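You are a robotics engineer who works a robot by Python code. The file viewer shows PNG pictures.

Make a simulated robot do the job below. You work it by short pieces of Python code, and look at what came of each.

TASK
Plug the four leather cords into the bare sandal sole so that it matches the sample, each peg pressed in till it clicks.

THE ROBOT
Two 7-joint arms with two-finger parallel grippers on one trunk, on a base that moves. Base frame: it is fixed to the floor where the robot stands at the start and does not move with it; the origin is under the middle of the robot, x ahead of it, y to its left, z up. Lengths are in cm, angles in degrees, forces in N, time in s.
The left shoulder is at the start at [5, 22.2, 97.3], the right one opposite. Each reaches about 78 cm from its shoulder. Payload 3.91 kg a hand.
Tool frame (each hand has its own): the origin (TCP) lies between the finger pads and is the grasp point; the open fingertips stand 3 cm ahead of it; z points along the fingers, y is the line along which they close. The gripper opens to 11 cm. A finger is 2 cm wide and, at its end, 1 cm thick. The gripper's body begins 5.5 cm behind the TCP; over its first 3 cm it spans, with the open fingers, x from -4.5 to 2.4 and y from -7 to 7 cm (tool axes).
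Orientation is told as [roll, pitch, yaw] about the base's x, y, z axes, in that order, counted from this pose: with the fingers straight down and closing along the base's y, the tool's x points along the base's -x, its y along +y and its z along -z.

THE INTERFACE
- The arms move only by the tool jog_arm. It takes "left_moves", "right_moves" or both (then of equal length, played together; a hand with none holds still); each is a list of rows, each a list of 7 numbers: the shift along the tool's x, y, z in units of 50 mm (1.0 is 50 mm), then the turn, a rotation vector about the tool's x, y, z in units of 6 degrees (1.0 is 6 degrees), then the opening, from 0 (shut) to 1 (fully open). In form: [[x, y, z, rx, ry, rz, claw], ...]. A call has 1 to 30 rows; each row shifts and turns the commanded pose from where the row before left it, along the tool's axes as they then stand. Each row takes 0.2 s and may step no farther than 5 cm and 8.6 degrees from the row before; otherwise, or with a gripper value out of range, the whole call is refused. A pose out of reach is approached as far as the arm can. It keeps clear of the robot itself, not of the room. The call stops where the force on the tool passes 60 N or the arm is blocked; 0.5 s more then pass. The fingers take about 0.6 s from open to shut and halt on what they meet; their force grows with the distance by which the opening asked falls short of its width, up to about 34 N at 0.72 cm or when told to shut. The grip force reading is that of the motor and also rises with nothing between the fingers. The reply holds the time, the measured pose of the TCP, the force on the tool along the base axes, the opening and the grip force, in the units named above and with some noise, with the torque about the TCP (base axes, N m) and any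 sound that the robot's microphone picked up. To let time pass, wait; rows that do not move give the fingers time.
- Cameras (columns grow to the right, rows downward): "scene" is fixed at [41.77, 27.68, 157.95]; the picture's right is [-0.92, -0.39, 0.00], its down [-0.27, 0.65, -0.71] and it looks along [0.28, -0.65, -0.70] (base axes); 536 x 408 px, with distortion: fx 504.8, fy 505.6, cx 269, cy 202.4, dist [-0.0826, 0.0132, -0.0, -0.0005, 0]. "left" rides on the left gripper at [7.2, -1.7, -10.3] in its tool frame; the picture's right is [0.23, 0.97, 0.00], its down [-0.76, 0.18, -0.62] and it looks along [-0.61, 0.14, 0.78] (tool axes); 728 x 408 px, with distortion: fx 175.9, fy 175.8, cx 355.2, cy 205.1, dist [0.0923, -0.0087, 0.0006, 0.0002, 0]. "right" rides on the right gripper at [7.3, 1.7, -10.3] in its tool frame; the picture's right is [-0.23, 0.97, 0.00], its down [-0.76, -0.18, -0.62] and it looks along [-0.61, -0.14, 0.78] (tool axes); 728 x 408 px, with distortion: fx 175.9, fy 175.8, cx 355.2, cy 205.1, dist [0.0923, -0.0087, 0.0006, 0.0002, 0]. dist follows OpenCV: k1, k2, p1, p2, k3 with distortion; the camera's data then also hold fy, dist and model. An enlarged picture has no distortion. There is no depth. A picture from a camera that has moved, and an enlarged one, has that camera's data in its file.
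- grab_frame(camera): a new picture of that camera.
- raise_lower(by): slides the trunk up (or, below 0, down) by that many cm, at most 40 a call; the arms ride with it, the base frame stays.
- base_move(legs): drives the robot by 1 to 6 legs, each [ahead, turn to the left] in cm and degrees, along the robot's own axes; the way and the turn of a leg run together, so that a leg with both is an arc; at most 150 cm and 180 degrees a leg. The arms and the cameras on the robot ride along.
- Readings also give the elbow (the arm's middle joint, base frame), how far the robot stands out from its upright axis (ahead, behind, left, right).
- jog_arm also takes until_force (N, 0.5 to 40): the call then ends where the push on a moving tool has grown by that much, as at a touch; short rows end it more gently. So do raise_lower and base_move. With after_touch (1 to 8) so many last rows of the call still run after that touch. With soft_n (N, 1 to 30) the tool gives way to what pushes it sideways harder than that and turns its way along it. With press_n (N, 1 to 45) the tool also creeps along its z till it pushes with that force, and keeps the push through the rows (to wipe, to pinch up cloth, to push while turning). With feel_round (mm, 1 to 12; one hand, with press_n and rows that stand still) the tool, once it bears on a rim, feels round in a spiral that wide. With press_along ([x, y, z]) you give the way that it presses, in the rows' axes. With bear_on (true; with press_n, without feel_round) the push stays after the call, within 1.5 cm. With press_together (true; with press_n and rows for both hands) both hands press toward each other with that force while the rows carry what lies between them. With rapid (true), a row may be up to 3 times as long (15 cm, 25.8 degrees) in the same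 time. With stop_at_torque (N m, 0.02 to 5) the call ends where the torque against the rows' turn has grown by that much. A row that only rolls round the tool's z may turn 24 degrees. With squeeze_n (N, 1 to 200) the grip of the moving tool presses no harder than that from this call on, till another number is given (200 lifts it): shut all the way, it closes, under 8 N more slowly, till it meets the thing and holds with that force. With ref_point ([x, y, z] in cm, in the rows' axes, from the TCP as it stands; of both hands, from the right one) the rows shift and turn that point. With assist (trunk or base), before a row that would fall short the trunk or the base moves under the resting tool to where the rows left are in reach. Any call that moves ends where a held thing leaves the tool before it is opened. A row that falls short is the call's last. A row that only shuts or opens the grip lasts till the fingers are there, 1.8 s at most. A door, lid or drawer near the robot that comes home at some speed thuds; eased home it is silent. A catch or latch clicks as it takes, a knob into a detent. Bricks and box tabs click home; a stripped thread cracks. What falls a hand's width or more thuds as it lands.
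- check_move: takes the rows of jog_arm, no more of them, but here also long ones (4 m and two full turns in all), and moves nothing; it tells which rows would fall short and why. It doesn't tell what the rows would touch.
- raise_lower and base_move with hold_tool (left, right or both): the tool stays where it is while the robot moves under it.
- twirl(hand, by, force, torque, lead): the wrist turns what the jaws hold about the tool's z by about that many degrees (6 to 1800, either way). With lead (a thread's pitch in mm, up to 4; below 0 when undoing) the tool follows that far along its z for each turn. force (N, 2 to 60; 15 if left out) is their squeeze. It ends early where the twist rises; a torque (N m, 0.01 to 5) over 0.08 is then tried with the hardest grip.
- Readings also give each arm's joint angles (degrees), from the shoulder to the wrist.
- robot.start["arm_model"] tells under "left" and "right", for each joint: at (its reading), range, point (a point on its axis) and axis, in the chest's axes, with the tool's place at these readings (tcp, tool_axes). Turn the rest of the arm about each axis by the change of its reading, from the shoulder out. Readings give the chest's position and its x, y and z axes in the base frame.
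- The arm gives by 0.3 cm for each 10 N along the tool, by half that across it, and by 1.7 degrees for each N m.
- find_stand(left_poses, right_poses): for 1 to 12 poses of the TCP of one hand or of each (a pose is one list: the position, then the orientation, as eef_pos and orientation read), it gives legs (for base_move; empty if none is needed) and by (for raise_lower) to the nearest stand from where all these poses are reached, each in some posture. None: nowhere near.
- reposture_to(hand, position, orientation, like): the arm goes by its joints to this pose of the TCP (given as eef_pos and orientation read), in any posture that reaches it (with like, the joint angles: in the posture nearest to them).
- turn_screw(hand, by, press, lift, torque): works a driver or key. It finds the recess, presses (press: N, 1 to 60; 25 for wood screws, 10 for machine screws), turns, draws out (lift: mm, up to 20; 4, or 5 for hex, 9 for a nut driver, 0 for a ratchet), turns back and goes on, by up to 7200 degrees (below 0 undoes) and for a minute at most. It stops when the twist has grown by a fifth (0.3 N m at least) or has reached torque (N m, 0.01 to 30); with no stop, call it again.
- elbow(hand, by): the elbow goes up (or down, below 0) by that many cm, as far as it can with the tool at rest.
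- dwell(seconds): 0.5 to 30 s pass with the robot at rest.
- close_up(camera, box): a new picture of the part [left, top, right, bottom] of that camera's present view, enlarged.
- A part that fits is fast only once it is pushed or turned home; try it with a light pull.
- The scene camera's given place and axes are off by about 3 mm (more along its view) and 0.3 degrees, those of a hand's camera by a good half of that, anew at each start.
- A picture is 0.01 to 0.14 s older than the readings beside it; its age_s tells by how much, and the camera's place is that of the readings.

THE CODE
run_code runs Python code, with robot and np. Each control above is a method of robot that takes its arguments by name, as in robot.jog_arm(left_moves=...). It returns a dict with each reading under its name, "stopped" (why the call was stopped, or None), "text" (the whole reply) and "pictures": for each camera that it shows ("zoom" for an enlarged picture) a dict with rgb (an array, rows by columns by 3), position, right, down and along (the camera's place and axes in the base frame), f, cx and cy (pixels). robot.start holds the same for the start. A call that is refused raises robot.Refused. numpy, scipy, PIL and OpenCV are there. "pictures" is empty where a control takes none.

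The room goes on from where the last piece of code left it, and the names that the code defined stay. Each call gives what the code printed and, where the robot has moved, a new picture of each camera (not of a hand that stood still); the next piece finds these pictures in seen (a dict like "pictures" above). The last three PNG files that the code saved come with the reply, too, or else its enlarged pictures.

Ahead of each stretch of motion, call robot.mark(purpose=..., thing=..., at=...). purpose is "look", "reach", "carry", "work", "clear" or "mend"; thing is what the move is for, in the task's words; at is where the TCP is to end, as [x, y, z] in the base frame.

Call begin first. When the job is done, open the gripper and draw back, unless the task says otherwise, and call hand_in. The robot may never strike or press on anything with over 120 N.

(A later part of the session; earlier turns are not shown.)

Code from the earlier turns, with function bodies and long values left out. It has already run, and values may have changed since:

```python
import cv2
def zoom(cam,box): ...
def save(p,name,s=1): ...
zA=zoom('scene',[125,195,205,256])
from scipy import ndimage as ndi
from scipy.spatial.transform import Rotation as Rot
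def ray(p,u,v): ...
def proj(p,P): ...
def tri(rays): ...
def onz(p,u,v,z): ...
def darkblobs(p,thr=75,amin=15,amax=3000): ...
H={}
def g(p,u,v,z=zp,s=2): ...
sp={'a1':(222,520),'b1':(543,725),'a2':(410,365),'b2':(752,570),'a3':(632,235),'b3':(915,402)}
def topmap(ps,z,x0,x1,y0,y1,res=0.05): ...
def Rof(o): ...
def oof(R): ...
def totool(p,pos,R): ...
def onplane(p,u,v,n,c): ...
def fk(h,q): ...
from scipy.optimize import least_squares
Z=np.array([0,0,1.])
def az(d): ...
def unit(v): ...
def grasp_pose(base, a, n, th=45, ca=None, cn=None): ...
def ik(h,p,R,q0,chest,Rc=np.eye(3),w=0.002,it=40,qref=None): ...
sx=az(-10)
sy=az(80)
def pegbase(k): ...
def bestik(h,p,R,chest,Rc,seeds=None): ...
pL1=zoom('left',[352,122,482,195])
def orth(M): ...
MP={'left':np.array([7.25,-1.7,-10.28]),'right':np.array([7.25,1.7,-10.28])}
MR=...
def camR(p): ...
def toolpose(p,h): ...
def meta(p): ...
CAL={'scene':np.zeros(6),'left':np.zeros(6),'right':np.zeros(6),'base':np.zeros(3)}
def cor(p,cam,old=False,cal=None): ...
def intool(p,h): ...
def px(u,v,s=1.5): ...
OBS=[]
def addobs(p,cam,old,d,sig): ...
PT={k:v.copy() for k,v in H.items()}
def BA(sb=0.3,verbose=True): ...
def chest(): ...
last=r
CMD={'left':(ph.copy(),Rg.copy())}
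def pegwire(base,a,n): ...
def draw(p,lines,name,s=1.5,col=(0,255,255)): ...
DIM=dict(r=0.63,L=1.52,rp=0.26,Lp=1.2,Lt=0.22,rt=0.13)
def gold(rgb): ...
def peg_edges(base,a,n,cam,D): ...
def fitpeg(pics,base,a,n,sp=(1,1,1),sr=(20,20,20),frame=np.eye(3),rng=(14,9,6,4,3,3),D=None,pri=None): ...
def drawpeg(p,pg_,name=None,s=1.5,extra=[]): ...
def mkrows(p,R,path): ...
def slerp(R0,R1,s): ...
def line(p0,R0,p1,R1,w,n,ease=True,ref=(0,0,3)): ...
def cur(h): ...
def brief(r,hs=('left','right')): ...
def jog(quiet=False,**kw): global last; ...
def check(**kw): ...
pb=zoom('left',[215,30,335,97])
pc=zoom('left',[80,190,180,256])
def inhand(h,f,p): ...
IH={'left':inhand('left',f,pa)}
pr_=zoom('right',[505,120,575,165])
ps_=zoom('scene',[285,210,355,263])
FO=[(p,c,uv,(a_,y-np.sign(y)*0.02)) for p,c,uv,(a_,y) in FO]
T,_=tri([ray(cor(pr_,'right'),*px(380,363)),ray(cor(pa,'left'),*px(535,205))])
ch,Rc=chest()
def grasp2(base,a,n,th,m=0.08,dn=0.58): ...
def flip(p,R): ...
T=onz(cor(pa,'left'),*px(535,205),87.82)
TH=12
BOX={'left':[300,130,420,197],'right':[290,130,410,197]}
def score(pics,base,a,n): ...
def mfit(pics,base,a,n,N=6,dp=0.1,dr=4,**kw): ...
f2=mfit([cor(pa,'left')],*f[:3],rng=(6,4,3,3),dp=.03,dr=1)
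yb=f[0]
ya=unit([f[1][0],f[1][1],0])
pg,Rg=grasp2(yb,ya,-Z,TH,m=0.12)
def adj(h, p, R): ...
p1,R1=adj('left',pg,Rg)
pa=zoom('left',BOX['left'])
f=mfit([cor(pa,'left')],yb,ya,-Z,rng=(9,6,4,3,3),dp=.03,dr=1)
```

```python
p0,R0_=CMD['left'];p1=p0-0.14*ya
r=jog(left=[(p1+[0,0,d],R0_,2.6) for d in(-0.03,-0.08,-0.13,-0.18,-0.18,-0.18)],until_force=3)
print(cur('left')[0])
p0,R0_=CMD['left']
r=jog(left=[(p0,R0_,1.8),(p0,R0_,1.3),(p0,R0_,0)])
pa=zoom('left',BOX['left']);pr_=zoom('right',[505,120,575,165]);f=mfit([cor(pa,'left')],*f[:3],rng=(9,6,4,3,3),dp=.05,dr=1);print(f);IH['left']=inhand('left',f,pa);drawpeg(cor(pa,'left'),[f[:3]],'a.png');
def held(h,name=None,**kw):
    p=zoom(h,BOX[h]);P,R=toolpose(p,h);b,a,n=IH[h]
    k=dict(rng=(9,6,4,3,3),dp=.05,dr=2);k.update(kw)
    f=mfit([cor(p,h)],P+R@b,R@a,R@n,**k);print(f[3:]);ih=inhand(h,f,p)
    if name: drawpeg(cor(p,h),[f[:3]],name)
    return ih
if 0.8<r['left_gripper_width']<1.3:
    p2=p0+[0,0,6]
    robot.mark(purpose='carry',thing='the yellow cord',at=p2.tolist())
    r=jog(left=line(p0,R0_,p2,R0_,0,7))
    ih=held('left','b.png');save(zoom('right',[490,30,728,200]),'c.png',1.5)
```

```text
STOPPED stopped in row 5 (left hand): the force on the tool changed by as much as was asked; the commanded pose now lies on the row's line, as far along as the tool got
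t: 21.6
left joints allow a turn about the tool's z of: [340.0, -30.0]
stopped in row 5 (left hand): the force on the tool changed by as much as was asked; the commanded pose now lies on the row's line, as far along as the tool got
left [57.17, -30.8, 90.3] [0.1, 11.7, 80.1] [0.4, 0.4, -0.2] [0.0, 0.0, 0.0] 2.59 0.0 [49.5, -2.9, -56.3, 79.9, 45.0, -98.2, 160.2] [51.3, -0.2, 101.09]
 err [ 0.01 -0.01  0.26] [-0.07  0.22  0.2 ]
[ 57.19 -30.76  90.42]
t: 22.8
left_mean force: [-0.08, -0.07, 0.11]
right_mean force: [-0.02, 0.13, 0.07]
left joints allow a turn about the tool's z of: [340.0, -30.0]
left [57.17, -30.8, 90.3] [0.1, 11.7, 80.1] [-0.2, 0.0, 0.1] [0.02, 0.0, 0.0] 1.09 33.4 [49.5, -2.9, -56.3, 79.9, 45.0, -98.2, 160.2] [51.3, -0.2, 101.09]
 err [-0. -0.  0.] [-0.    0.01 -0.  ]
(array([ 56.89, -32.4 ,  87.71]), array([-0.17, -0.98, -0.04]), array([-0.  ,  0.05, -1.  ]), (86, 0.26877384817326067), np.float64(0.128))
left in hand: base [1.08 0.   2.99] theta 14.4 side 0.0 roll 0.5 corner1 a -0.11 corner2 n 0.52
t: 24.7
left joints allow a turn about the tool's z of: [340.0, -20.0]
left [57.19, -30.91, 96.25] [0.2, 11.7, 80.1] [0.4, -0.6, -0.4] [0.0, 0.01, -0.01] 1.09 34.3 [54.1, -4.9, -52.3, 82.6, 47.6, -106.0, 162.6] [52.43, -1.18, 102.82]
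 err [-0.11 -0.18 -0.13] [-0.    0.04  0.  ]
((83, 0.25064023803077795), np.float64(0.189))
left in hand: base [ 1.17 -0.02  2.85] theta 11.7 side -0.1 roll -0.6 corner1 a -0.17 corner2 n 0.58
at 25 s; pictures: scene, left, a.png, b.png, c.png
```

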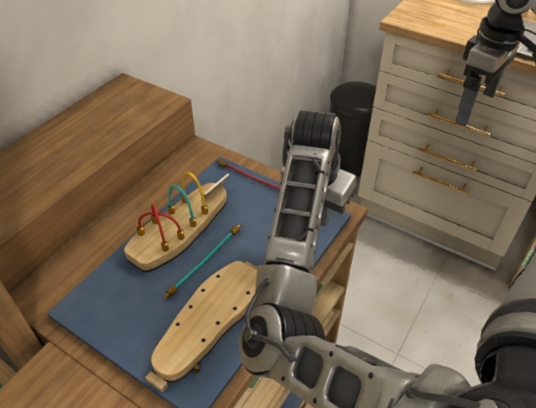

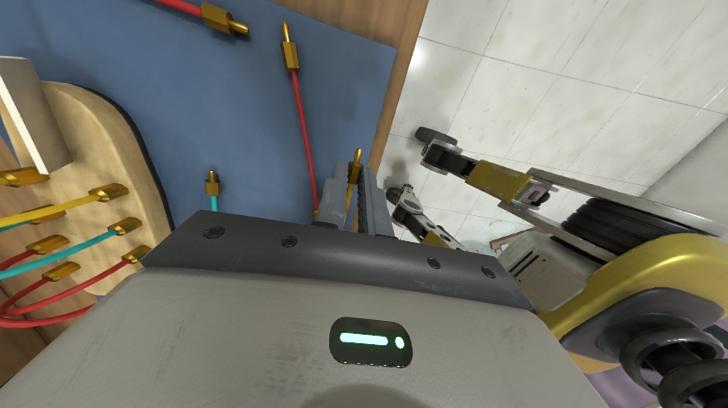

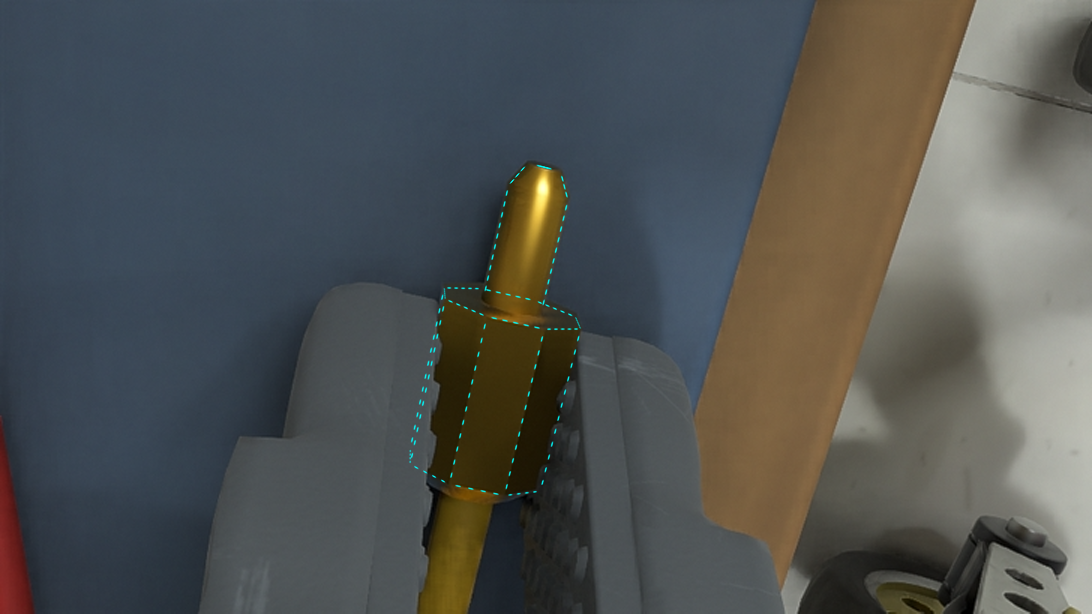

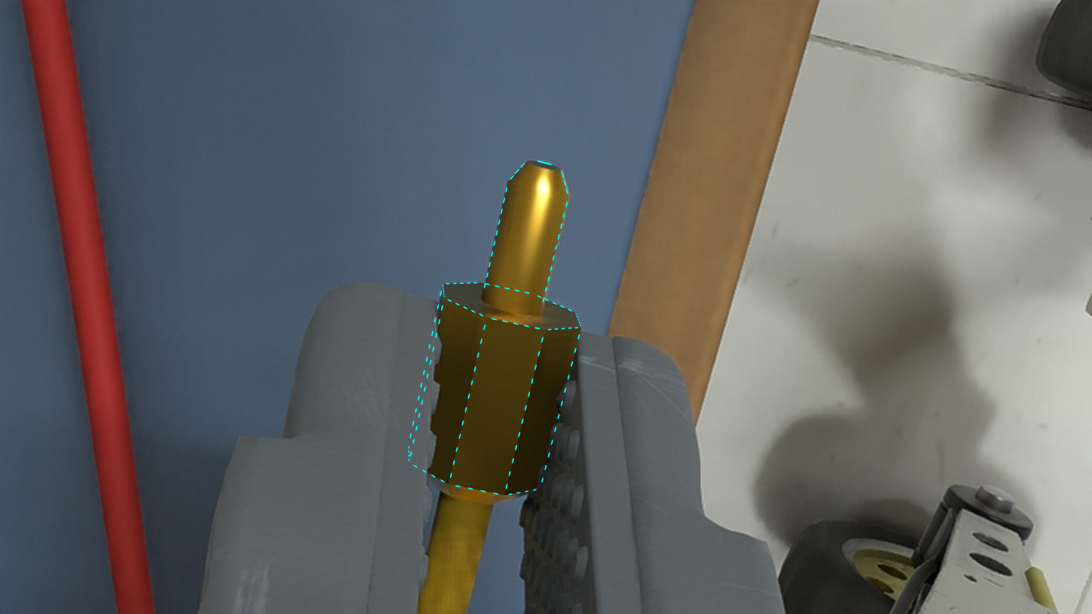

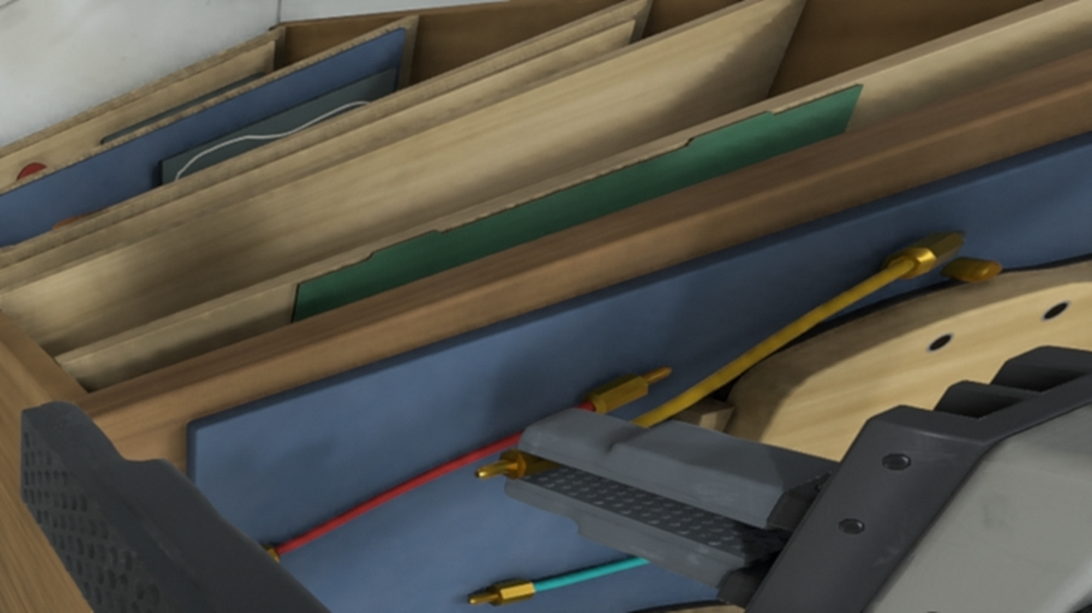

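```python
IH['left']=(np.array([1.14,0,2.9]),np.array([np.cos(np.radians(12)),0,np.sin(np.radians(12))]),np.array([-np.sin(np.radians(12)),0,np.cos(np.radians(12))]))
def pose_for(h,base,a,n):
    b,ai,ni=IH[h];a=unit(a);n=unit(n-(n@a)*a)
    R=np.stack([a,n,np.cross(a,n)],1)@np.stack([ai,ni,np.cross(ai,ni)],1).T
    return base-R@b,R
def bez(pts,s):
    pts=[np.array(p,float) for p in pts]
    while len(pts)>1: pts=[a*(1-s)+b*s for a,b in zip(pts,pts[1:])]
    return pts[0]
def curve(p0,R0,p1,R1,w,n,d0=(0,0,0),d1=(0,0,0),r0=0.,r1=1.):
    A=p0+3*R0[:,2];B=p1+3*R1[:,2];out=[]
    for i in range(1,n+1):
        t=i/n;s=0.5*t+0.5*t*t*(3-2*t);u=np.clip((t-r0)/(r1-r0),0,1);u=0.6*u+0.4*u*u*(3-2*u);R=slerp(R0,R1,u)
        out.append((bez([A,A+d0,B+d1,B],s)-3*R[:,2],R,w))
    return out
def sim(h,path,every=3):
    q=np.array(last[h+'_joint angles']);ch,Rc=chest()
    for i,(p,R,w) in enumerate(path):
        q,e,el=ik(h,p,R,q,ch,Rc)
        if i%every==every-1 or i==len(path)-1: print(i,np.round(p,1),np.round(q),round(e,1),np.round(el))
pA,RA=pose_for('left',H['N3']+[0,0,10],-Z-0.27*sx,sx)
pathL=curve(*CMD['left'],pA,RA,0,20,d0=(0,0,9),d1=(-2,-5,2))
pW,RW=grasp_pose(H['F3']-17*sy+[0,0,11],-Z,sy,35)
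pathR=curve(*CMD['right'],pW,RW,4.5,20)
print(check(left=pathL,right=pathR));sim('left',pathL);sim('right',pathR)
```

```text
every row is in reach
2 [ 57.1 -30.5  99. ] [  60.   -6.  -56.   84.   47. -112.  158.] 0.0 [ 54.  -2. 105.]
5 [ 57.5 -28.2 101.7] [  68.   -2.  -64.   90.   51. -115.  152.] 0.0 [ 56.  -1. 109.]
8 [ 58.7 -23.5 103.6] [  77.    7.  -75.  102.   55. -115.  145.] 0.0 [ 58.   2. 113.]
11 [ 60.3 -17.7 104.1] [  82.   18.  -83.  117.   49. -114.  135.] 0.0 [ 60.   8. 115.]
14 [ 61.9 -12.3 103.7] [  86.   30.  -93.  131.   38. -110.  124.] 0.0 [ 60.  14. 117.]
17 [ 62.9  -8.7 102.8] [  88.   39. -105.  139.   22. -103.  115.] 0.0 [ 59.  19. 118.]
19 [ 63.2  -7.4 102.2] [  89.   43. -112.  141.   13.  -99.  110.] 0.0 [ 58.  21. 118.]
2 [ 37.3 -55.6 109.3] [ 29. 100. -15. 121. 107. -91.  18.] 0.0 [  7. -60. 124.]
5 [ 41.2 -51.8 108.6] [ 30.  84. -10. 122. 103. -95.  12.] 0.0 [ 11. -61. 117.]
8 [ 48.4 -44.9 107.3] [ 42.  59. -20. 119.  93. -98.   7.] 0.0 [ 20. -60. 109.]
11 [ 56.9 -36.9 105.7] [ 49.  40. -30. 108.  85. -93.  -7.] 0.0 [ 29. -56. 105.]
14 [ 63.5 -30.8 104.4] [ 53.  27. -35.  92.  84. -87. -28.] 0.0 [ 34. -51. 104.]
17 [ 66.7 -28.2 103.7] [ 55.  19. -36.  79.  89. -86. -49.] 0.0 [ 37. -48. 104.]
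19 [ 67.2 -27.9 103.5] [ 56.  17. -35.  73.  92. -88. -59.] 0.0 [ 38. -47. 104.]
at 25 s; pictures: scene
```

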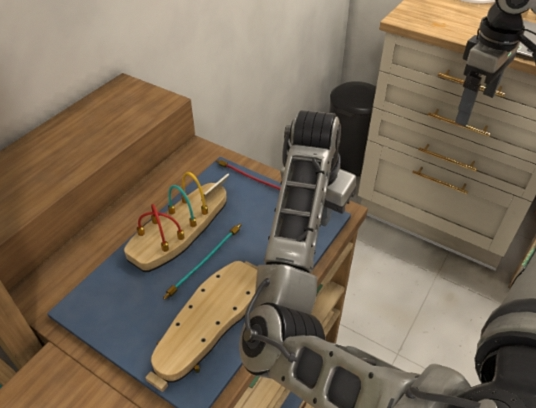

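```python
robot.mark(purpose='carry',thing='the yellow cord',at=pA.tolist())
r=jog(left=pathL,right=pathR)
ih=held('left','a.png')
save(zoom('scene',[100,170,340,400]),'b.png',2)
```

```text
t: 29.2
left joints allow a turn about the tool's z of: [320.0, -150.0]
right joints allow a turn about the tool's z of: [230.0, -110.0]
left [63.13, -7.7, 102.09] [0.6, -62.8, -10.4] [-0.2, -0.9, 0.2] [0.0, 0.03, 0.02] 1.09 33.8 [99.5, 38.0, -122.5, 140.4, 17.1, -97.4, 119.8] [58.57, 18.72, 122.6]
right [67.32, -27.94, 103.71] [-0.2, -55.4, 80.4] [1.0, 0.8, -0.9] [-0.04, -0.01, 0.03] 4.53 0.1 [55.9, 17.1, -35.4, 72.5, 92.4, -87.6, -59.8] [37.96, -47.12, 104.03]
 err [-0.13 -0.07 -0.11] [0.26 0.04 0.16]
 err [ 0.19 -0.12 -0.03] [ 0.28 -0.17  0.17]
((79, 0.05699753882422579), np.float64(0.255))
left in hand: base [ 1.17 -0.02  2.86] theta 11.3 side -0.3 roll 0.1 corner1 a -0.16 corner2 n 0.55
at 31 s; pictures: scene, right, left, a.png, b.png
```

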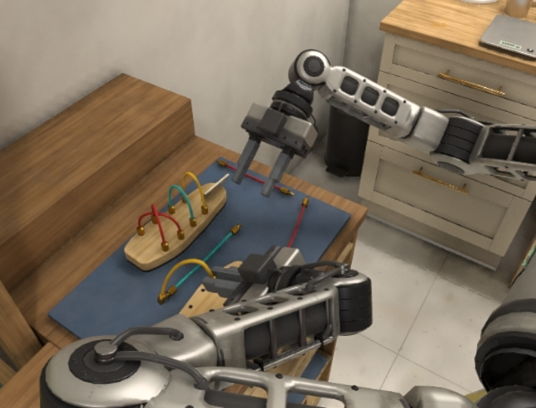

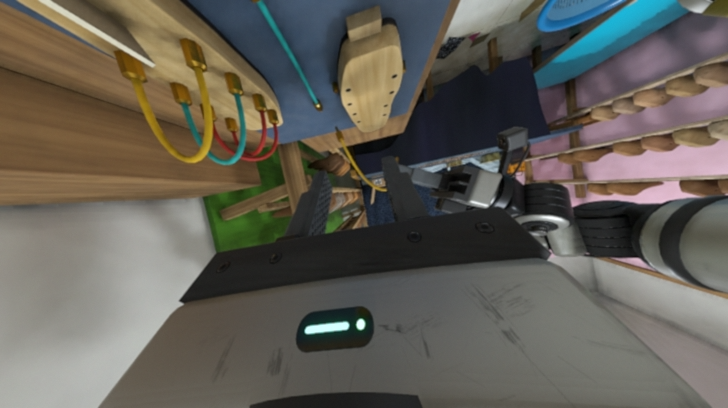

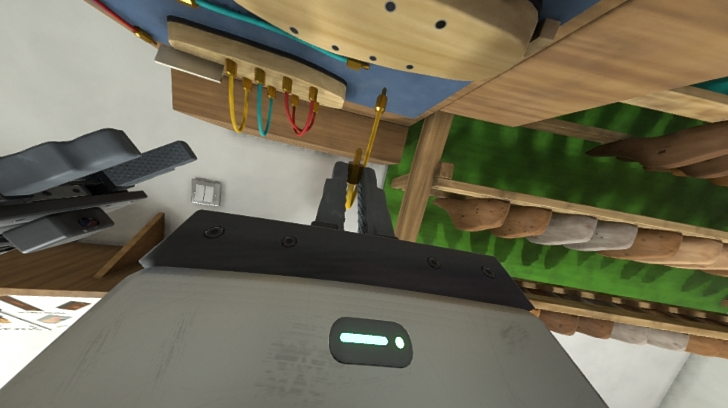

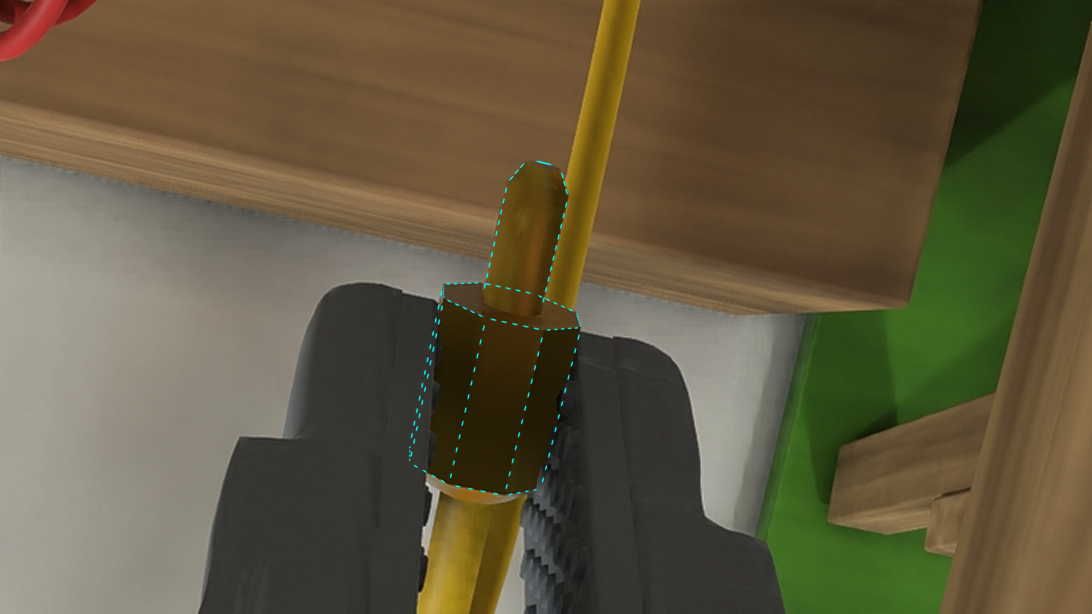

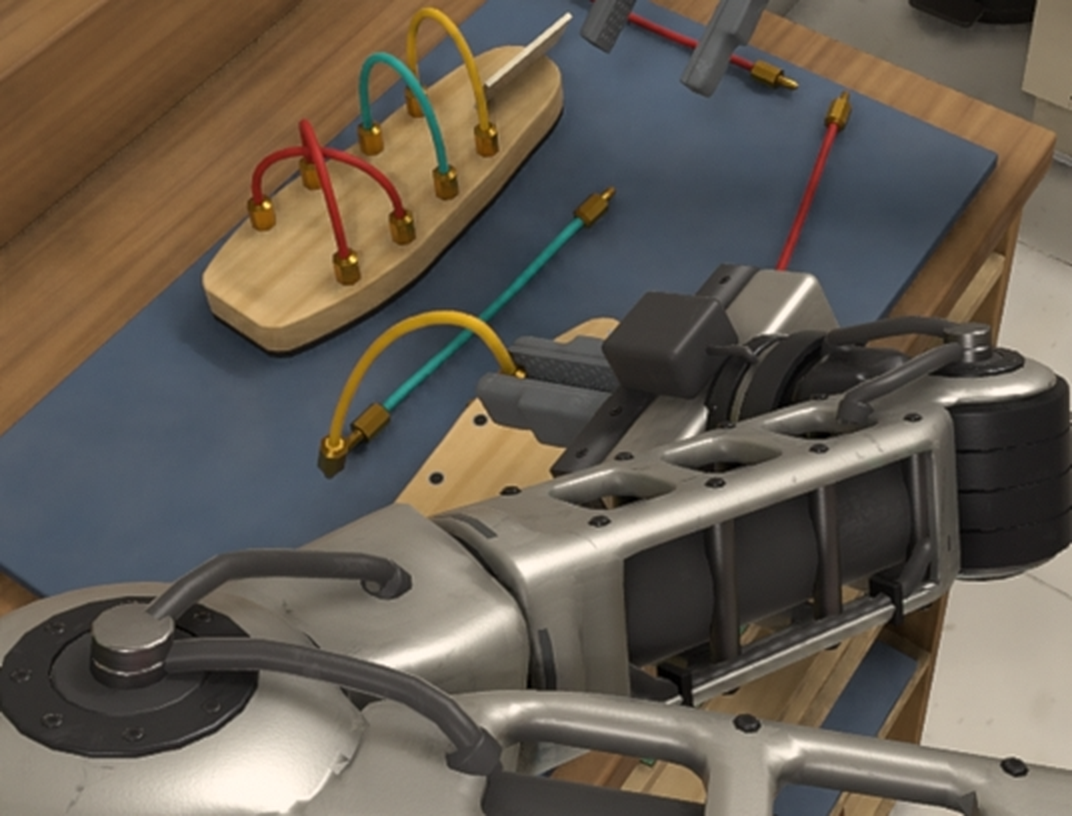

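```python
def zoomat(cam,P,w=None):
    full=robot.grab_frame(camera=cam)['pictures'][cam];u,v=proj(cor(full,cam),P)
    W,Hh=full['rgb'].shape[1::-1];w=w or (70 if cam=='scene' else 100);h=w*Hh/W
    l=np.clip(u-w/2,0,W-w);t=np.clip(v-h/2,0,Hh-h)
    return zoom(cam,[l,t,l+w,t+h])
B,e=tri([ray(cor(seen['left'],'left'),381,102),ray(cor(seen['right'],'right'),341,141),ray(cor(seen['scene'],'scene'),162,298)]);print(B,e)
cams=['left','right','scene'];raw=[zoomat(c,B) for c in cams];ps=[cor(p,c) for p,c in zip(raw,cams)]
a0=unit(-Z+0.15*sx+0.05*sy)
f=mfit(ps,B+0.75*a0,a0,sy,N=8,dr=6,rng=(20,14,9,6,4,3,3));print(f)
for p,n in zip(ps,'abc'): drawpeg(p,[f[:3]],n+'.png')
```

```text
[74.51 -7.   92.29] [0.43675094215785437, 0.483882076730315, 0.11387292306750585]
(array([74.64, -6.99, 91.4 ]), array([ 0.21,  0.02, -0.98]), array([0.37, 0.92, 0.1 ]), (138, 0.29132273625782523), np.float64(0.082))
at 31 s; pictures: a.png, b.png, c.png
```

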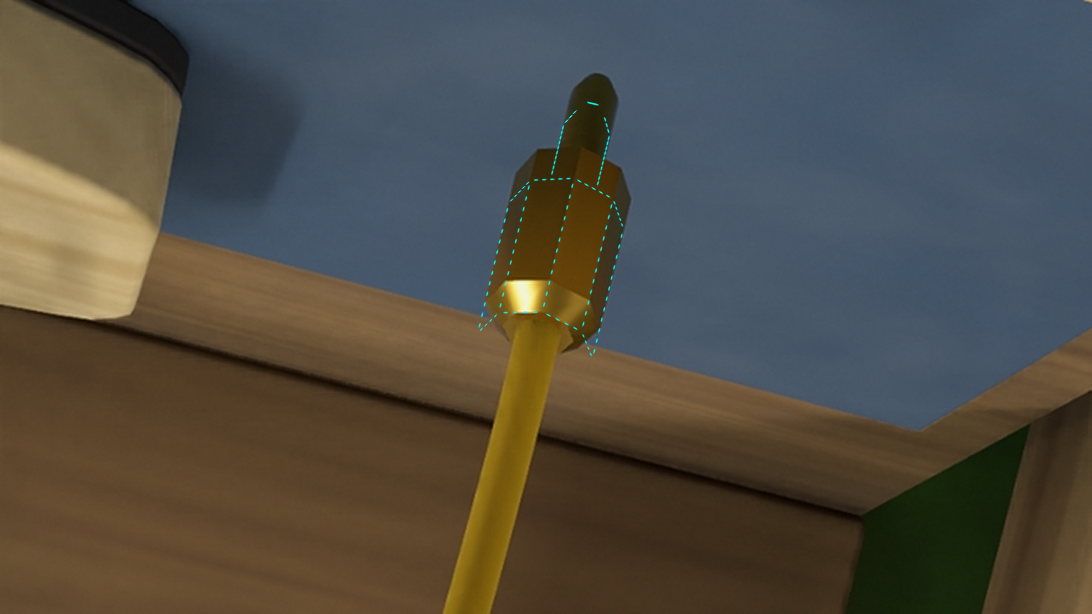

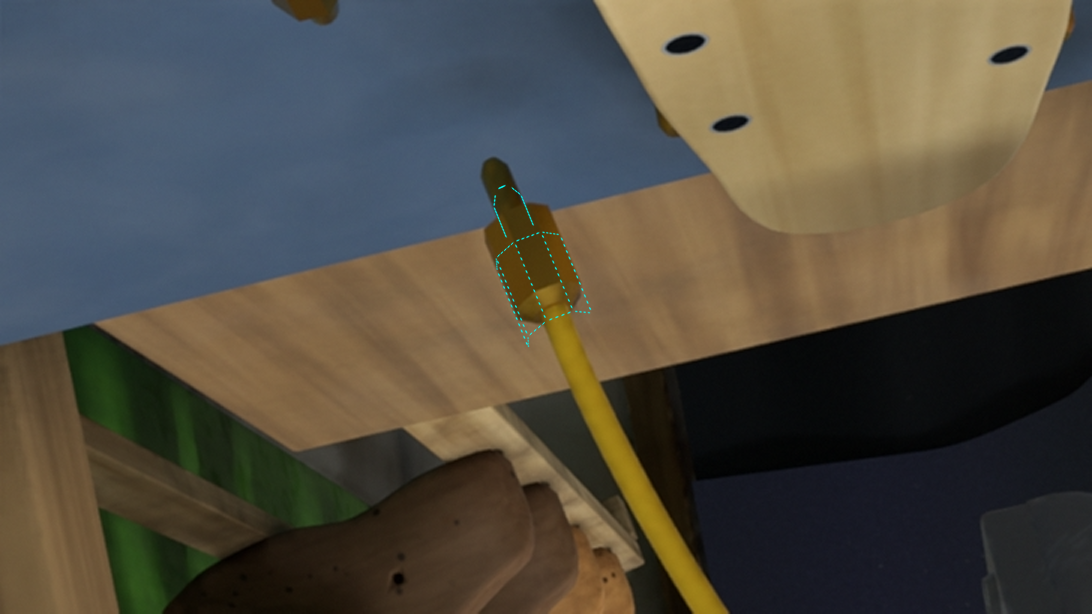

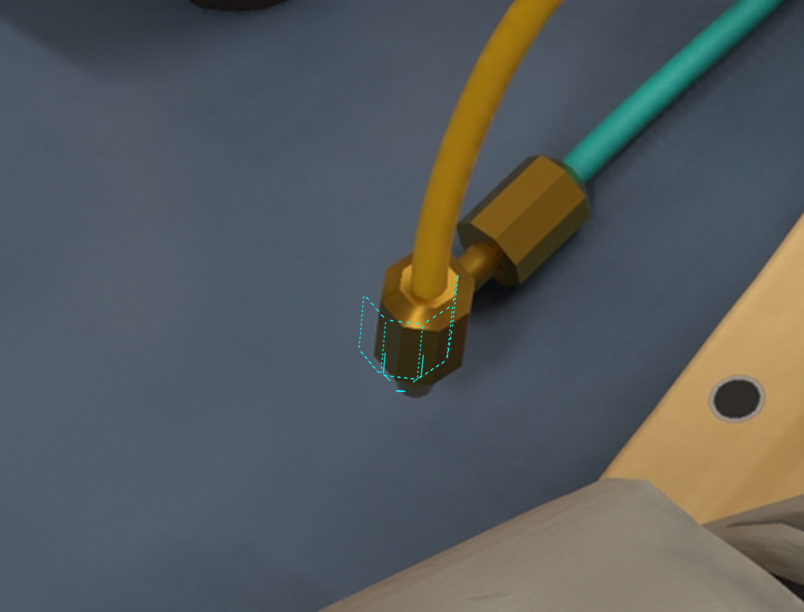

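```python
def findhole(p,cam,k):
    q=cor(p,cam);c=proj(q,H[k]);h,w=p['rgb'].shape[:2]
    if not(15<c[0]<w-15 and 10<c[1]<h-10): return None
    ring=proj(q,H[k]+0.29*np.array([az(t) for t in range(0,360,20)]));A=cv2.contourArea(ring.astype(np.float32));rad=np.abs(ring-c).max()
    g=p['rgb'].astype(float).mean(2);x0,y0=np.maximum(0,(c-2.5*rad).astype(int));x1,y1=(c+2.5*rad).astype(int)
    sub=g[y0:y1,x0:x1];thr=(np.percentile(sub,70)+np.percentile(sub,1))/2
    l,n=ndi.label(sub<thr);best=None
    for i in range(1,n+1):
        m=l==i
        if .75<m.sum()/A<1.3 and not(m[0].any() or m[-1].any() or m[:,0].any() or m[:,-1].any()):
            v,u=ndi.center_of_mass(m);uv=np.array([u+x0,v+y0])
            if np.linalg.norm(uv-c)<1.3*rad: best=uv
    return best
def holeobs(cam,ks,add=True,w=120):
    out={}
    for grp in ([k for k in ks if k[0]=='N'],[k for k in ks if k[0]=='F']):
        if not grp: continue
        p=zoomat(cam,np.mean([H[k] for k in grp],0),w);d={k:findhole(p,cam,k) for k in grp};d={k:v for k,v in d.items() if v is not None}
        for k,v in d.items(): out[k]=onz(cor(p,cam),*v,H[k][2])-H[k]
        if add and d: addobs(p,cam,0,d,2.5)
    print(cam,{k:np.round([v@sx,v@sy],2).tolist() for k,v in out.items()});return out
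holeobs('right',list(H));holeobs('left',['N3','N4','F2','F3','F4'])
BA(0.01)
raw=[zoomat(c,B) for c in cams];ps=[cor(p,c) for p,c in zip(raw,cams)]
T,e=tri([ray(ps[0],*px(598,78)),ray(ps[1],*px(492,160)),ray(ps[2],*px(415,388))]);print(T,e)
f=mfit(ps,T-1.2*f[1],f[1],f[2],N=8,dp=.05,dr=3,rng=(9,6,4,3,3));print(f)
for p,n in zip(ps,'abc'): drawpeg(p,[f[:3]],n+'.png')
```

```text
right {'N1': [0.3, -0.55], 'N2': [0.29, -0.62], 'N3': [0.27, -0.68], 'N4': [0.26, -0.76], 'F1': [0.18, -0.51], 'F2': [0.17, -0.58], 'F3': [0.17, -0.65], 'F4': [0.16, -0.72]}
left {'N3': [-0.05, 0.1], 'N4': [-0.06, 0.08], 'F2': [-0.08, 0.13], 'F3': [-0.08, 0.11], 'F4': [-0.09, 0.1]}
cost 53.12272353870903 203 2.3092148908777594
{'scene': array([-0.2 , -0.13, -0.3 , -0.27,  0.15,  0.03]), 'left': array([ 0.11, -0.05,  0.19, -0.31,  0.27, -0.05]), 'right': array([-0.09,  0.03,  0.02, -0.28,  0.35, -0.06]), 'base': array([-0.01,  0.02,  0.01])} [0.97 3.02 0.  ]
F1 [ 69.41 -15.76  89.78] [0.03 0.02 0.02]
F2 [ 70.42 -12.27  89.78] [0.03 0.02 0.02]
F3 [70.75 -8.66 89.78] [0.03 0.02 0.02]
F4 [71.03 -5.04 89.78] [0.03 0.03 0.02]
N1 [ 63.42 -14.7   89.77] [0.03 0.02 0.02]
N2 [ 64.1  -11.16  89.77] [0.03 0.02 0.02]
N3 [65.41 -7.72 89.78] [0.03 0.02 0.02]
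N4 [66.07 -4.16 89.78] [0.03 0.02 0.02]
rA_near [ 65.31 -40.81  87.82] [0.04 0.06 0.08]
rB_right [ 62.6  -41.64  87.8 ] [0.03 0.06 0.07]
rB_left [ 60.89 -22.35  87.79] [0.04 0.03 0.05]
y_right [ 56.62 -34.17  87.78] [0.02 0.03 0.04]
t_right [ 71.67 -29.64  87.77] [0.05 0.03 0.06]
t_left [76.43 -9.32 87.84] [0.06 0.04 0.05]
y_left [ 60.58 -11.89  87.79] [0.04 0.04 0.04]
[74.91 -7.07 89.82] [0.1252500271376651, 0.08077378630974133, 0.09136090376297916]
(array([74.7 , -6.98, 91.1 ]), array([ 0.23,  0.02, -0.97]), array([0.37, 0.92, 0.11]), (218, 0.38561960402542506), np.float64(0.133))
at 31 s; pictures: a.png, b.png, c.png
```

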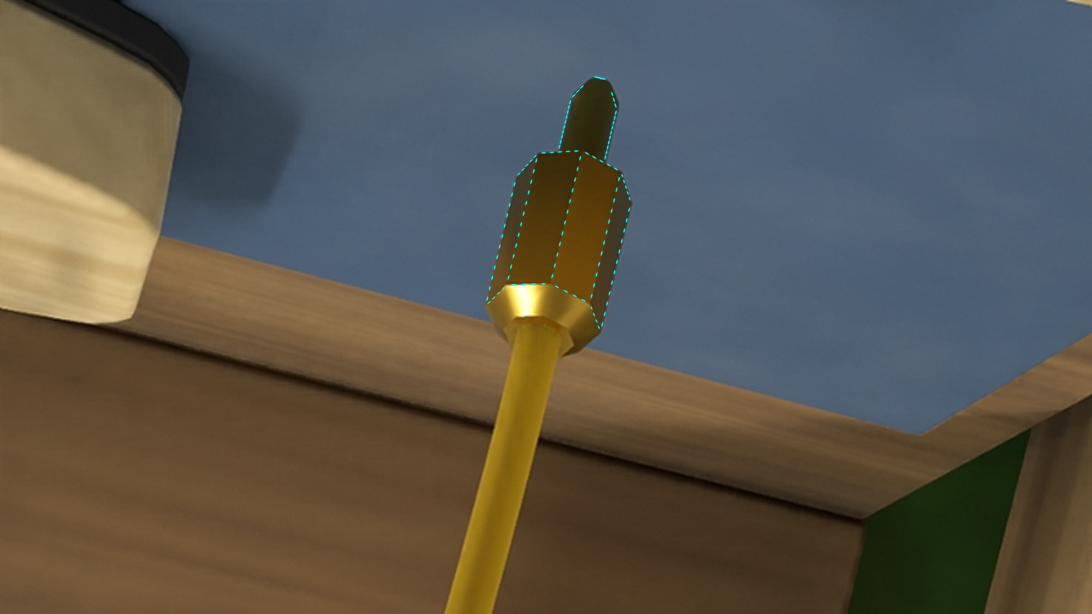

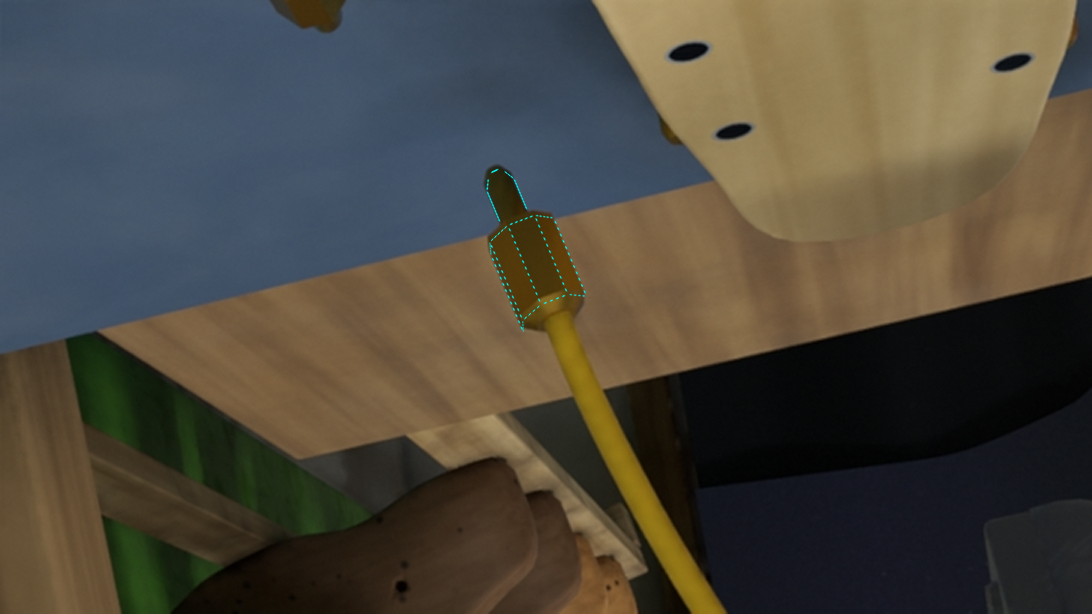

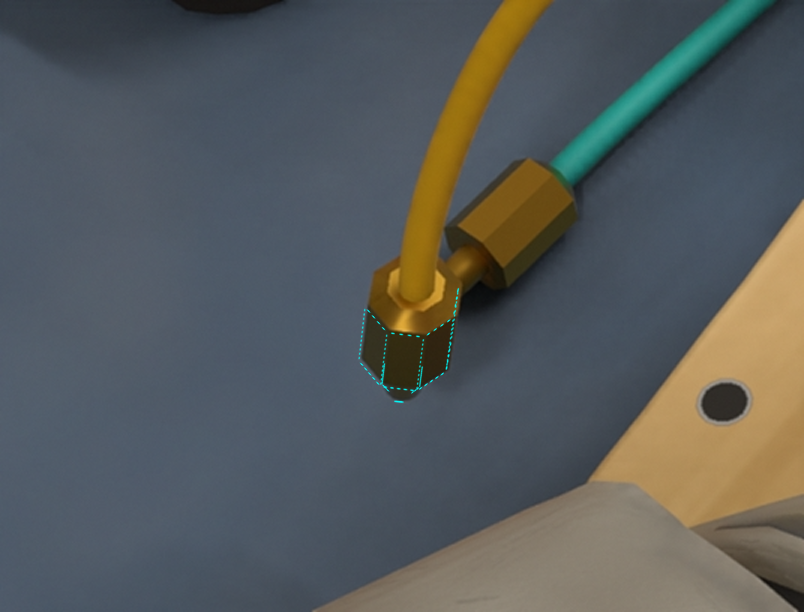

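```python
def shift(q,d):
    q=dict(q);Rm=Rot.from_rotvec(np.radians(d[3:])).as_matrix();q['position']=q['position']+d[:3]
    for k in('right','down','along'): q[k]=Rm@q[k]
    return q
SV=np.array([.07]*3+[.12]*3)
def BA2():
    names=list(PT);views=sorted({tuple(np.round(p['position'],2)) for p,c,o,d in OBS if c!='scene'});n0=21+3*len(names)
    def unpack(x): return {'scene':x[:6],'left':x[6:12],'right':x[12:18],'base':np.zeros(3)},x[18:21],{k:x[21+3*i:24+3*i] for i,k in enumerate(names)},x[n0:].reshape(-1,6)
    def res(x):
        cal,f,P,V=unpack(x);r=[cal['scene']/[.3,.3,.5,.3,.3,.3],cal['left']/[.18,.18,.3,.18,.18,.18],cal['right']/[.18,.18,.3,.18,.18,.18],(f-[.98,3,0])/[.05,.04,.03],(V/SV).ravel()]
        for p,cam,old,d in OBS:
            q=cor(p,cam,old,cal)
            if cam!='scene': q=shift(q,V[views.index(tuple(np.round(p['position'],2)))])
            r.append(((proj(q,np.array([P[k] for k in d]))-np.array([v[0] for v in d.values()]))/min(1.0 if list(d)[0] in H else 9,list(d.values())[0][1])).ravel())
        for p,cam,uv,(a,y) in FO: r.append((proj(cor(p,cam,0,cal),[a*f[0],y+np.sign(y)*f[2],f[1]])-uv)/1.5)
        hz=np.array([P[k][2] for k in H]);r.append((hz-hz.mean())/0.005)
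        tz=np.array([P[k][2] for k in names if k not in H]);r.append((tz-87.79)/0.08)
        return np.concatenate(r)
    x0=np.r_[CAL['scene'],CAL['left'],CAL['right'],.98,3,0,np.concatenate([PT[k] for k in names]),np.zeros(6*len(views))]
    s=least_squares(res,x0,max_nfev=6);cal,f,P,V=unpack(s.x);CAL.update(cal);PT.update(P)
    for k in H: H[k]=PT[k].copy()
    print('cost',s.cost,len(s.fun),CAL,f);print(V);print(H)
BA2()
REG={c:np.zeros(6) for c in cams}
def reg(cam,ks=None,sv=None):
    ks=ks or list(H);ob=[];sv=SV*1.3 if sv is None else sv
    for grp in ([k for k in ks if k[0]=='N'],[k for k in ks if k[0]=='F']):
        if not grp: continue
        p=zoomat(cam,np.mean([H[k] for k in grp],0),120 if cam=='right' else 170)
        for k in grp:
            uv=findhole(p,cam,k)
            if uv is not None: ob.append((cor(meta(p),cam),k,uv))
    if not ob: REG[cam]=np.zeros(6);print(cam,'no holes');return
    s=least_squares(lambda d:np.concatenate([d/sv]+[(proj(shift(q,d),H[k])-uv) for q,k,uv in ob]),np.zeros(6),loss='soft_l1',f_scale=2)
    REG[cam]=s.x;print(cam,'reg',s.x,[k for _,k,_ in ob],np.abs(s.fun[6:]).max().round(1))
def cr(p,cam): return shift(cor(p,cam),REG[cam])
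reg('left');reg('right')
ps=[cr(p,c) for p,c in zip(raw,cams)]
fB=mfit(ps,*f[:3],N=4,dp=.03,dr=2,rng=(9,6,4,3,3));print(fB)
def pegnow(h):
    P,R=cur(h);b,a,n=IH[h];return P+R@b,R@a,R@n
def twistfree(A,B):
    tA=-A[1];m=unit(np.cross(tA,B[0]-A[0]));mid=np.cross(m,tA)
    def mr(u,v): c=np.cross(u,v);return Rot.from_rotvec(unit(c)*np.arctan2(np.linalg.norm(c),u@v)).as_matrix()
    return mr(mid,B[1])@mr(tA,mid)
A=pegnow('left');v=twistfree(A,fB)@np.cross(A[2],A[1]);print('twist-free n',v,np.degrees(np.arctan2(v[1],v[0])))
pz=zoom('right',[440,110,580,220]);P,R=cur('left')
def boxl(P,R,lo,hi):
    L=[]
    for ax in range(3):
        o=[i for i in range(3) if i!=ax]
        for u in(lo,hi):
            for w in(lo,hi):
                a=np.zeros(3);a[o[0]]=u[o[0]];a[o[1]]=w[o[1]];b=a.copy();a[ax]=lo[ax];b[ax]=hi[ax];L.append((P+R@a,P+R@b))
    return L
draw(cr(pz,'right'),boxl(P+R@MP['left'],R@MR['left'],[-1.3,-1.3,-2.4],[1.3,1.3,0])+boxl(P,R,[-2.4,-5.7,-11],[2.4,5.7,-5.5]),'a.png');
```

```text
cost 13.926740548342757 248 {'scene': array([-0.13,  0.05, -0.23, -0.16,  0.12, -0.03]), 'left': array([ 0.17, -0.  ,  0.14, -0.15,  0.11, -0.09]), 'right': array([-0.06,  0.09, -0.09, -0.09,  0.12,  0.02]), 'base': array([0., 0., 0.])} [0.98 3.02 0.02]
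[[ 0.01  0.    0.01  0.01 -0.03  0.  ]
 [-0.01  0.01  0.01  0.01  0.01  0.07]
 [-0.02  0.06  0.02  0.04  0.02  0.07]
 [ 0.05 -0.   -0.06 -0.   -0.04  0.04]
 [ 0.03 -0.07 -0.03 -0.03  0.01 -0.05]
 [ 0.01 -0.    0.03 -0.02 -0.02 -0.  ]
 [ 0.   -0.04 -0.01  0.01 -0.02 -0.06]
 [-0.07  0.03  0.08  0.1   0.05  0.08]]
{'F1': array([ 69.37, -15.8 ,  89.75]), 'F2': array([ 70.37, -12.32,  89.75]), 'F3': array([70.7 , -8.71, 89.75]), 'F4': array([70.97, -5.09, 89.75]), 'N1': array([ 63.38, -14.73,  89.75]), 'N2': array([ 64.06, -11.19,  89.75]), 'N3': array([65.36, -7.76, 89.75]), 'N4': array([66.03, -4.21, 89.75])}
left reg [ 0.04 -0.07 -0.05 -0.02  0.   -0.03] ['N3', 'N4', 'F1', 'F2', 'F3', 'F4'] 0.5
right reg [-0.07  0.02  0.09  0.1   0.07  0.06] ['N1', 'N2', 'N3', 'N4', 'F1', 'F2', 'F3', 'F4'] 0.4
(array([74.64, -7.07, 91.05]), array([ 0.23,  0.03, -0.97]), array([0.37, 0.92, 0.11]), (256, 0.23762094091909397), np.float64(0.24))
twist-free n [-0.2   0.98 -0.02] 101.71685005186916
at 31 s; pictures: a.png
```

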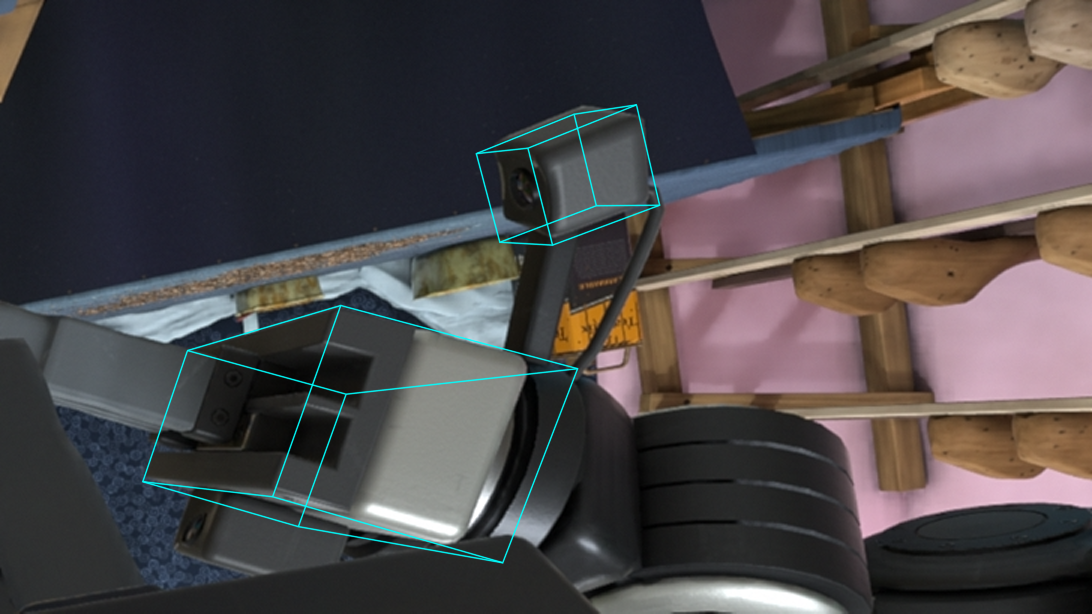

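```python
def handboxes(h,P,R,w):
    w=max(w,1.2)/2;B=[]
    for s in(1,-1):
        ys=sorted([s*w,s*(w+1.05)]);B.append(('tip',P,R,[-1,ys[0],.7],[1,ys[1],3]))
        ys=sorted([s*w,s*(w+1.6)]);B.append(('finger',P,R,[-1.05,ys[0],-5.5],[1.05,ys[1],.7]))
    B.append(('body',P,R,[-2.4,-5.7,-11],[2.4,5.7,-5.3]));B.append(('bump',P,R,[-4.6,-2.5,-10],[-2.4,2.5,-5.5]))
    B.append(('wrist',P,R,[-3.8,-3.8,-23],[3.8,3.8,-11]));B.append(('cam',P+R@MP[h],R@MR[h],[-1.3,-1.3,-2.4],[1.3,1.3,0]))
    return [(n,P_,R_,np.array(lo,float),np.array(hi,float)) for n,P_,R_,lo,hi in B]
def boxpts(b,st=0.8):
    n,P,R,lo,hi=b;g=np.stack(np.meshgrid(*[np.linspace(l,h,max(2,int((h-l)/st)+1)) for l,h in zip(lo,hi)],indexing='ij'),-1).reshape(-1,3);return P+g@R.T
def bdist(b,X):
    n,P,R,lo,hi=b;x=(X-P)@R;return np.linalg.norm(np.maximum(0,np.maximum(lo-x,x-hi)),axis=1)
def arch(A,B,L):
    d=np.linalg.norm(B-A);t=np.linspace(0,np.pi,40)
    for hh in np.arange(2,9,.1):
        c=(A+B)/2+np.outer(-np.cos(t),(B-A)/2)+np.outer(1.8+hh*np.sin(t)**.75,Z)
        if np.linalg.norm(np.diff(c,axis=0),axis=1).sum()>L: break
    pe=np.array([p+z*Z for p in(A,B) for z in(0,.6,1.2)]);return np.vstack([c,pe]),np.r_[[.25]*40,[.65]*6]
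sA=cor(zA,'scene');SP={k:onz(sA,*px(*v,2),89.75) for k,v in sp.items()}
mp={'a1':'N1','b1':'F1','a2':'N2','b2':'F2','a3':'N3','b3':'F3'}
X=np.array([H[mp[k]] for k in SP]);Y=np.array(list(SP.values()));Rs=Rot.align_vectors(Y-Y.mean(0),X-X.mean(0))[0].as_matrix();tos=lambda p:(p-X.mean(0))@Rs.T+Y.mean(0);print('sample fit',np.abs(tos(X)-Y).max())
CORDS={'red1':('N1','F2',13.4),'red2':('N2','F1',13.4),'teal':('N3','F3',14.8),'yellow':('N4','F4',16.6)}
q=cor(pL1,'left');ol=np.array([onz(q,*px(*uv),89.75) for uv in[(122,175),(160,140),(300,118),(450,135),(540,170),(700,190),(900,230),(985,275),(992,320),(960,385),(880,432),(700,445),(400,448),(300,432),(120,360),(102,325)]])
gx,gy=np.meshgrid(np.arange(60,75,.3),np.arange(-22,6,.3));gp=np.c_[gx.ravel(),gy.ravel()]
sole=np.array([[x,y,89.75] for x,y in gp if cv2.pointPolygonTest(ol[:,:2].astype(np.float32),(float(x),float(y)),False)>0])
OB={'sole':(sole,0),'ssole':(tos(sole),0),'tag':(np.array([[77.58,-37.02,92.3]])+np.outer(np.linspace(0,1,15),[1.64,6.74,0]),.2)}
for k,(a_,b_,L) in CORDS.items(): c,rr=arch(H[a_],H[b_],L+(1 if k=='red2' else 0));OB['s_'+k]=(tos(c),rr)
gx,gy=np.meshgrid(np.arange(57.5,92,.7),np.arange(-36,30,.7));OB['mat']=(np.outer(gx.ravel(),sx)+np.outer(gy.ravel(),sy)+87.19*Z,0)
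OB['teal_l']=(PT['t_right']+np.outer(np.linspace(0,1,30),PT['t_left']-PT['t_right']),.6)
def clr(h,P,R,w=1.2,other=None,top=3):
    out=[];obs=dict(OB)
    if other is not None: obs['other']=(np.vstack([boxpts(b) for b in handboxes('left' if h=='right' else 'right',other[0],other[1],1.2)]),0)
    hb=handboxes(h,P,R,w)
    for k,(X,rr) in obs.items(): out.append(min((round(float((bdist(b,X)-rr).min()),2),k,b[0]) for b in hb))
    return sorted(out)[:top]
def clrpath(h,path,other=None,top=4):
    best={}
    for i,(P,R,w) in enumerate(path):
        for d,k,n in clr(h,P,R,w,other[i] if isinstance(other,list) else other,99):
            if k not in best or d<best[k][0]: best[k]=(d,k,n,i)
    return sorted(best.values())[:top]
def airgrasp(base,a,n,th=38,m=0.17,n1=0.4):
    c,s=np.cos(np.radians(th)),np.sin(np.radians(th));return grasp_pose(base,a,n,th,ca=-m-0.98*c,cn=n1+0.98*s)
def spin(f,deg): return Rot.from_rotvec(-f[1]*np.radians(deg)).as_matrix()@f[2]
for d in(0,45):
    g_=airgrasp(fB[0],fB[1],spin(fB,d));print(d,clr('right',*g_,3,CMD['left']),clr('right',g_[0]-3*g_[1][:,2],g_[1],3),bestik('right',*g_,*chest()))
for k,(a_,b_,L) in CORDS.items():
    gl=pose_for('left',H[a_],-Z,sx);gr=airgrasp(H[b_],-Z,sy);print(k,clr('left',*gl,top=2),clr('right',*gr,other=gl,top=4))
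```

```text
sample fit 0.03653736208356406
0 [(1.19, 'sole', 'cam'), (1.93, 'other', 'body'), (3.55, 'mat', 'tip')] [(2.52, 'sole', 'tip'), (4.89, 'teal_l', 'tip'), (5.08, 'mat', 'tip')] (np.float64(22.212184914750363), array([ 54.59,  -0.79, -62.87,  62.38,  79.17, -41.96, -52.43]), array([ 40.79, -37.8 , 102.76]))
45 [(0.32, 's_red1', 'cam'), (1.16, 'sole', 'tip'), (1.24, 's_teal', 'cam')] [(-0.25, 's_teal', 'cam'), (2.08, 's_red1', 'cam'), (2.4, 's_yellow', 'cam')] (np.float64(-44.0057369065918), array([  69.29,  -16.85,  -53.35,   19.19,   91.97,  -81.38, -107.86]), array([ 45.49, -27.88, 113.42]))
red1 [(0.11, 'sole', 'tip'), (2.68, 'mat', 'tip')] [(0.15, 'sole', 'tip'), (2.71, 'mat', 'tip'), (2.75, 'other', 'body'), (3.56, 'teal_l', 'tip')]
red2 [(0.12, 'sole', 'tip'), (2.67, 'mat', 'tip')] [(0.16, 'sole', 'tip'), (2.71, 'mat', 'tip'), (3.73, 'teal_l', 'tip'), (3.87, 'other', 'tip')]
teal [(0.12, 'sole', 'tip'), (2.67, 'mat', 'tip')] [(0.16, 'sole', 'tip'), (2.68, 'other', 'finger'), (2.72, 'mat', 'tip'), (3.99, 'teal_l', 'tip')]
yellow [(0.11, 'sole', 'tip'), (2.67, 'mat', 'tip')] [(0.16, 'sole', 'tip'), (2.28, 'other', 'finger'), (2.73, 'mat', 'tip'), (4.93, 'teal_l', 'finger')]
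at 31 s; pictures: none, as the robot has not moved
```

```python
IH['left']=ih
A1=H['N4']-1.2*sy+[0,0,10.5]
pA,RA=pose_for('left',A1,-Z-0.24*az(-32),sx)
pathL=line(*CMD['left'],pA,RA,0,10)
Be=A1+9.5*az(-12)-8.4*Z;ae=unit(-Z+.25*sx)
g_=airgrasp(Be,ae,sy);pW=g_[0]-5.5*g_[1][:,2]
pathR=line(*CMD['right'],pW,g_[1],3.5,10)
print(check(left=pathL,right=pathR),clrpath('right',pathR,pathL));sim('left',pathL,10);sim('right',pathR,10)
robot.mark(purpose='reach',thing='the yellow cord\'s second peg',at=g_[0].tolist())
r=jog(left=pathL,right=pathR)
```

```text
every row is in reach [(4.85, 'sole', 'tip', 9), (6.15, 'other', 'finger', 9), (6.28, 's_teal', 'body', 6), (6.29, 's_red2', 'body', 9)]
9 [ 63.7  -5.2 102.5] [ 102.   41. -128.  143.   12.  -99.  116.] 0.0 [ 58.  20. 123.]
9 [ 72.6 -12.7  97.8] [ 55.  -1. -47.  63.  75. -66. -65.] 0.0 [ 41. -38. 103.]
t: 33.7
left joints allow a turn about the tool's z of: [310.0, -150.0]
right joints allow a turn about the tool's z of: [240.0, -100.0]
left [63.83, -5.24, 102.27] [12.9, -65.3, -21.9] [-0.1, -0.2, -1.0] [0.03, -0.01, -0.05] 1.09 34.1 [100.8, 41.1, -126.8, 142.1, 12.3, -98.9, 115.9] [58.17, 20.38, 122.56]
right [72.67, -12.75, 97.9] [-21.6, -50.0, 97.2] [-0.7, 0.5, 0.6] [0.01, 0.03, -0.04] 3.55 0.0 [54.9, -1.8, -45.9, 62.9, 74.8, -66.8, -65.4] [41.2, -37.59, 103.52]
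 err [ 0.12 -0.03 -0.32] [-0.01  0.29  0.19]
 err [ 0.08  0.03 -0.04] [0.04 0.23 0.14]
at 34 s; pictures: scene, right, left
```

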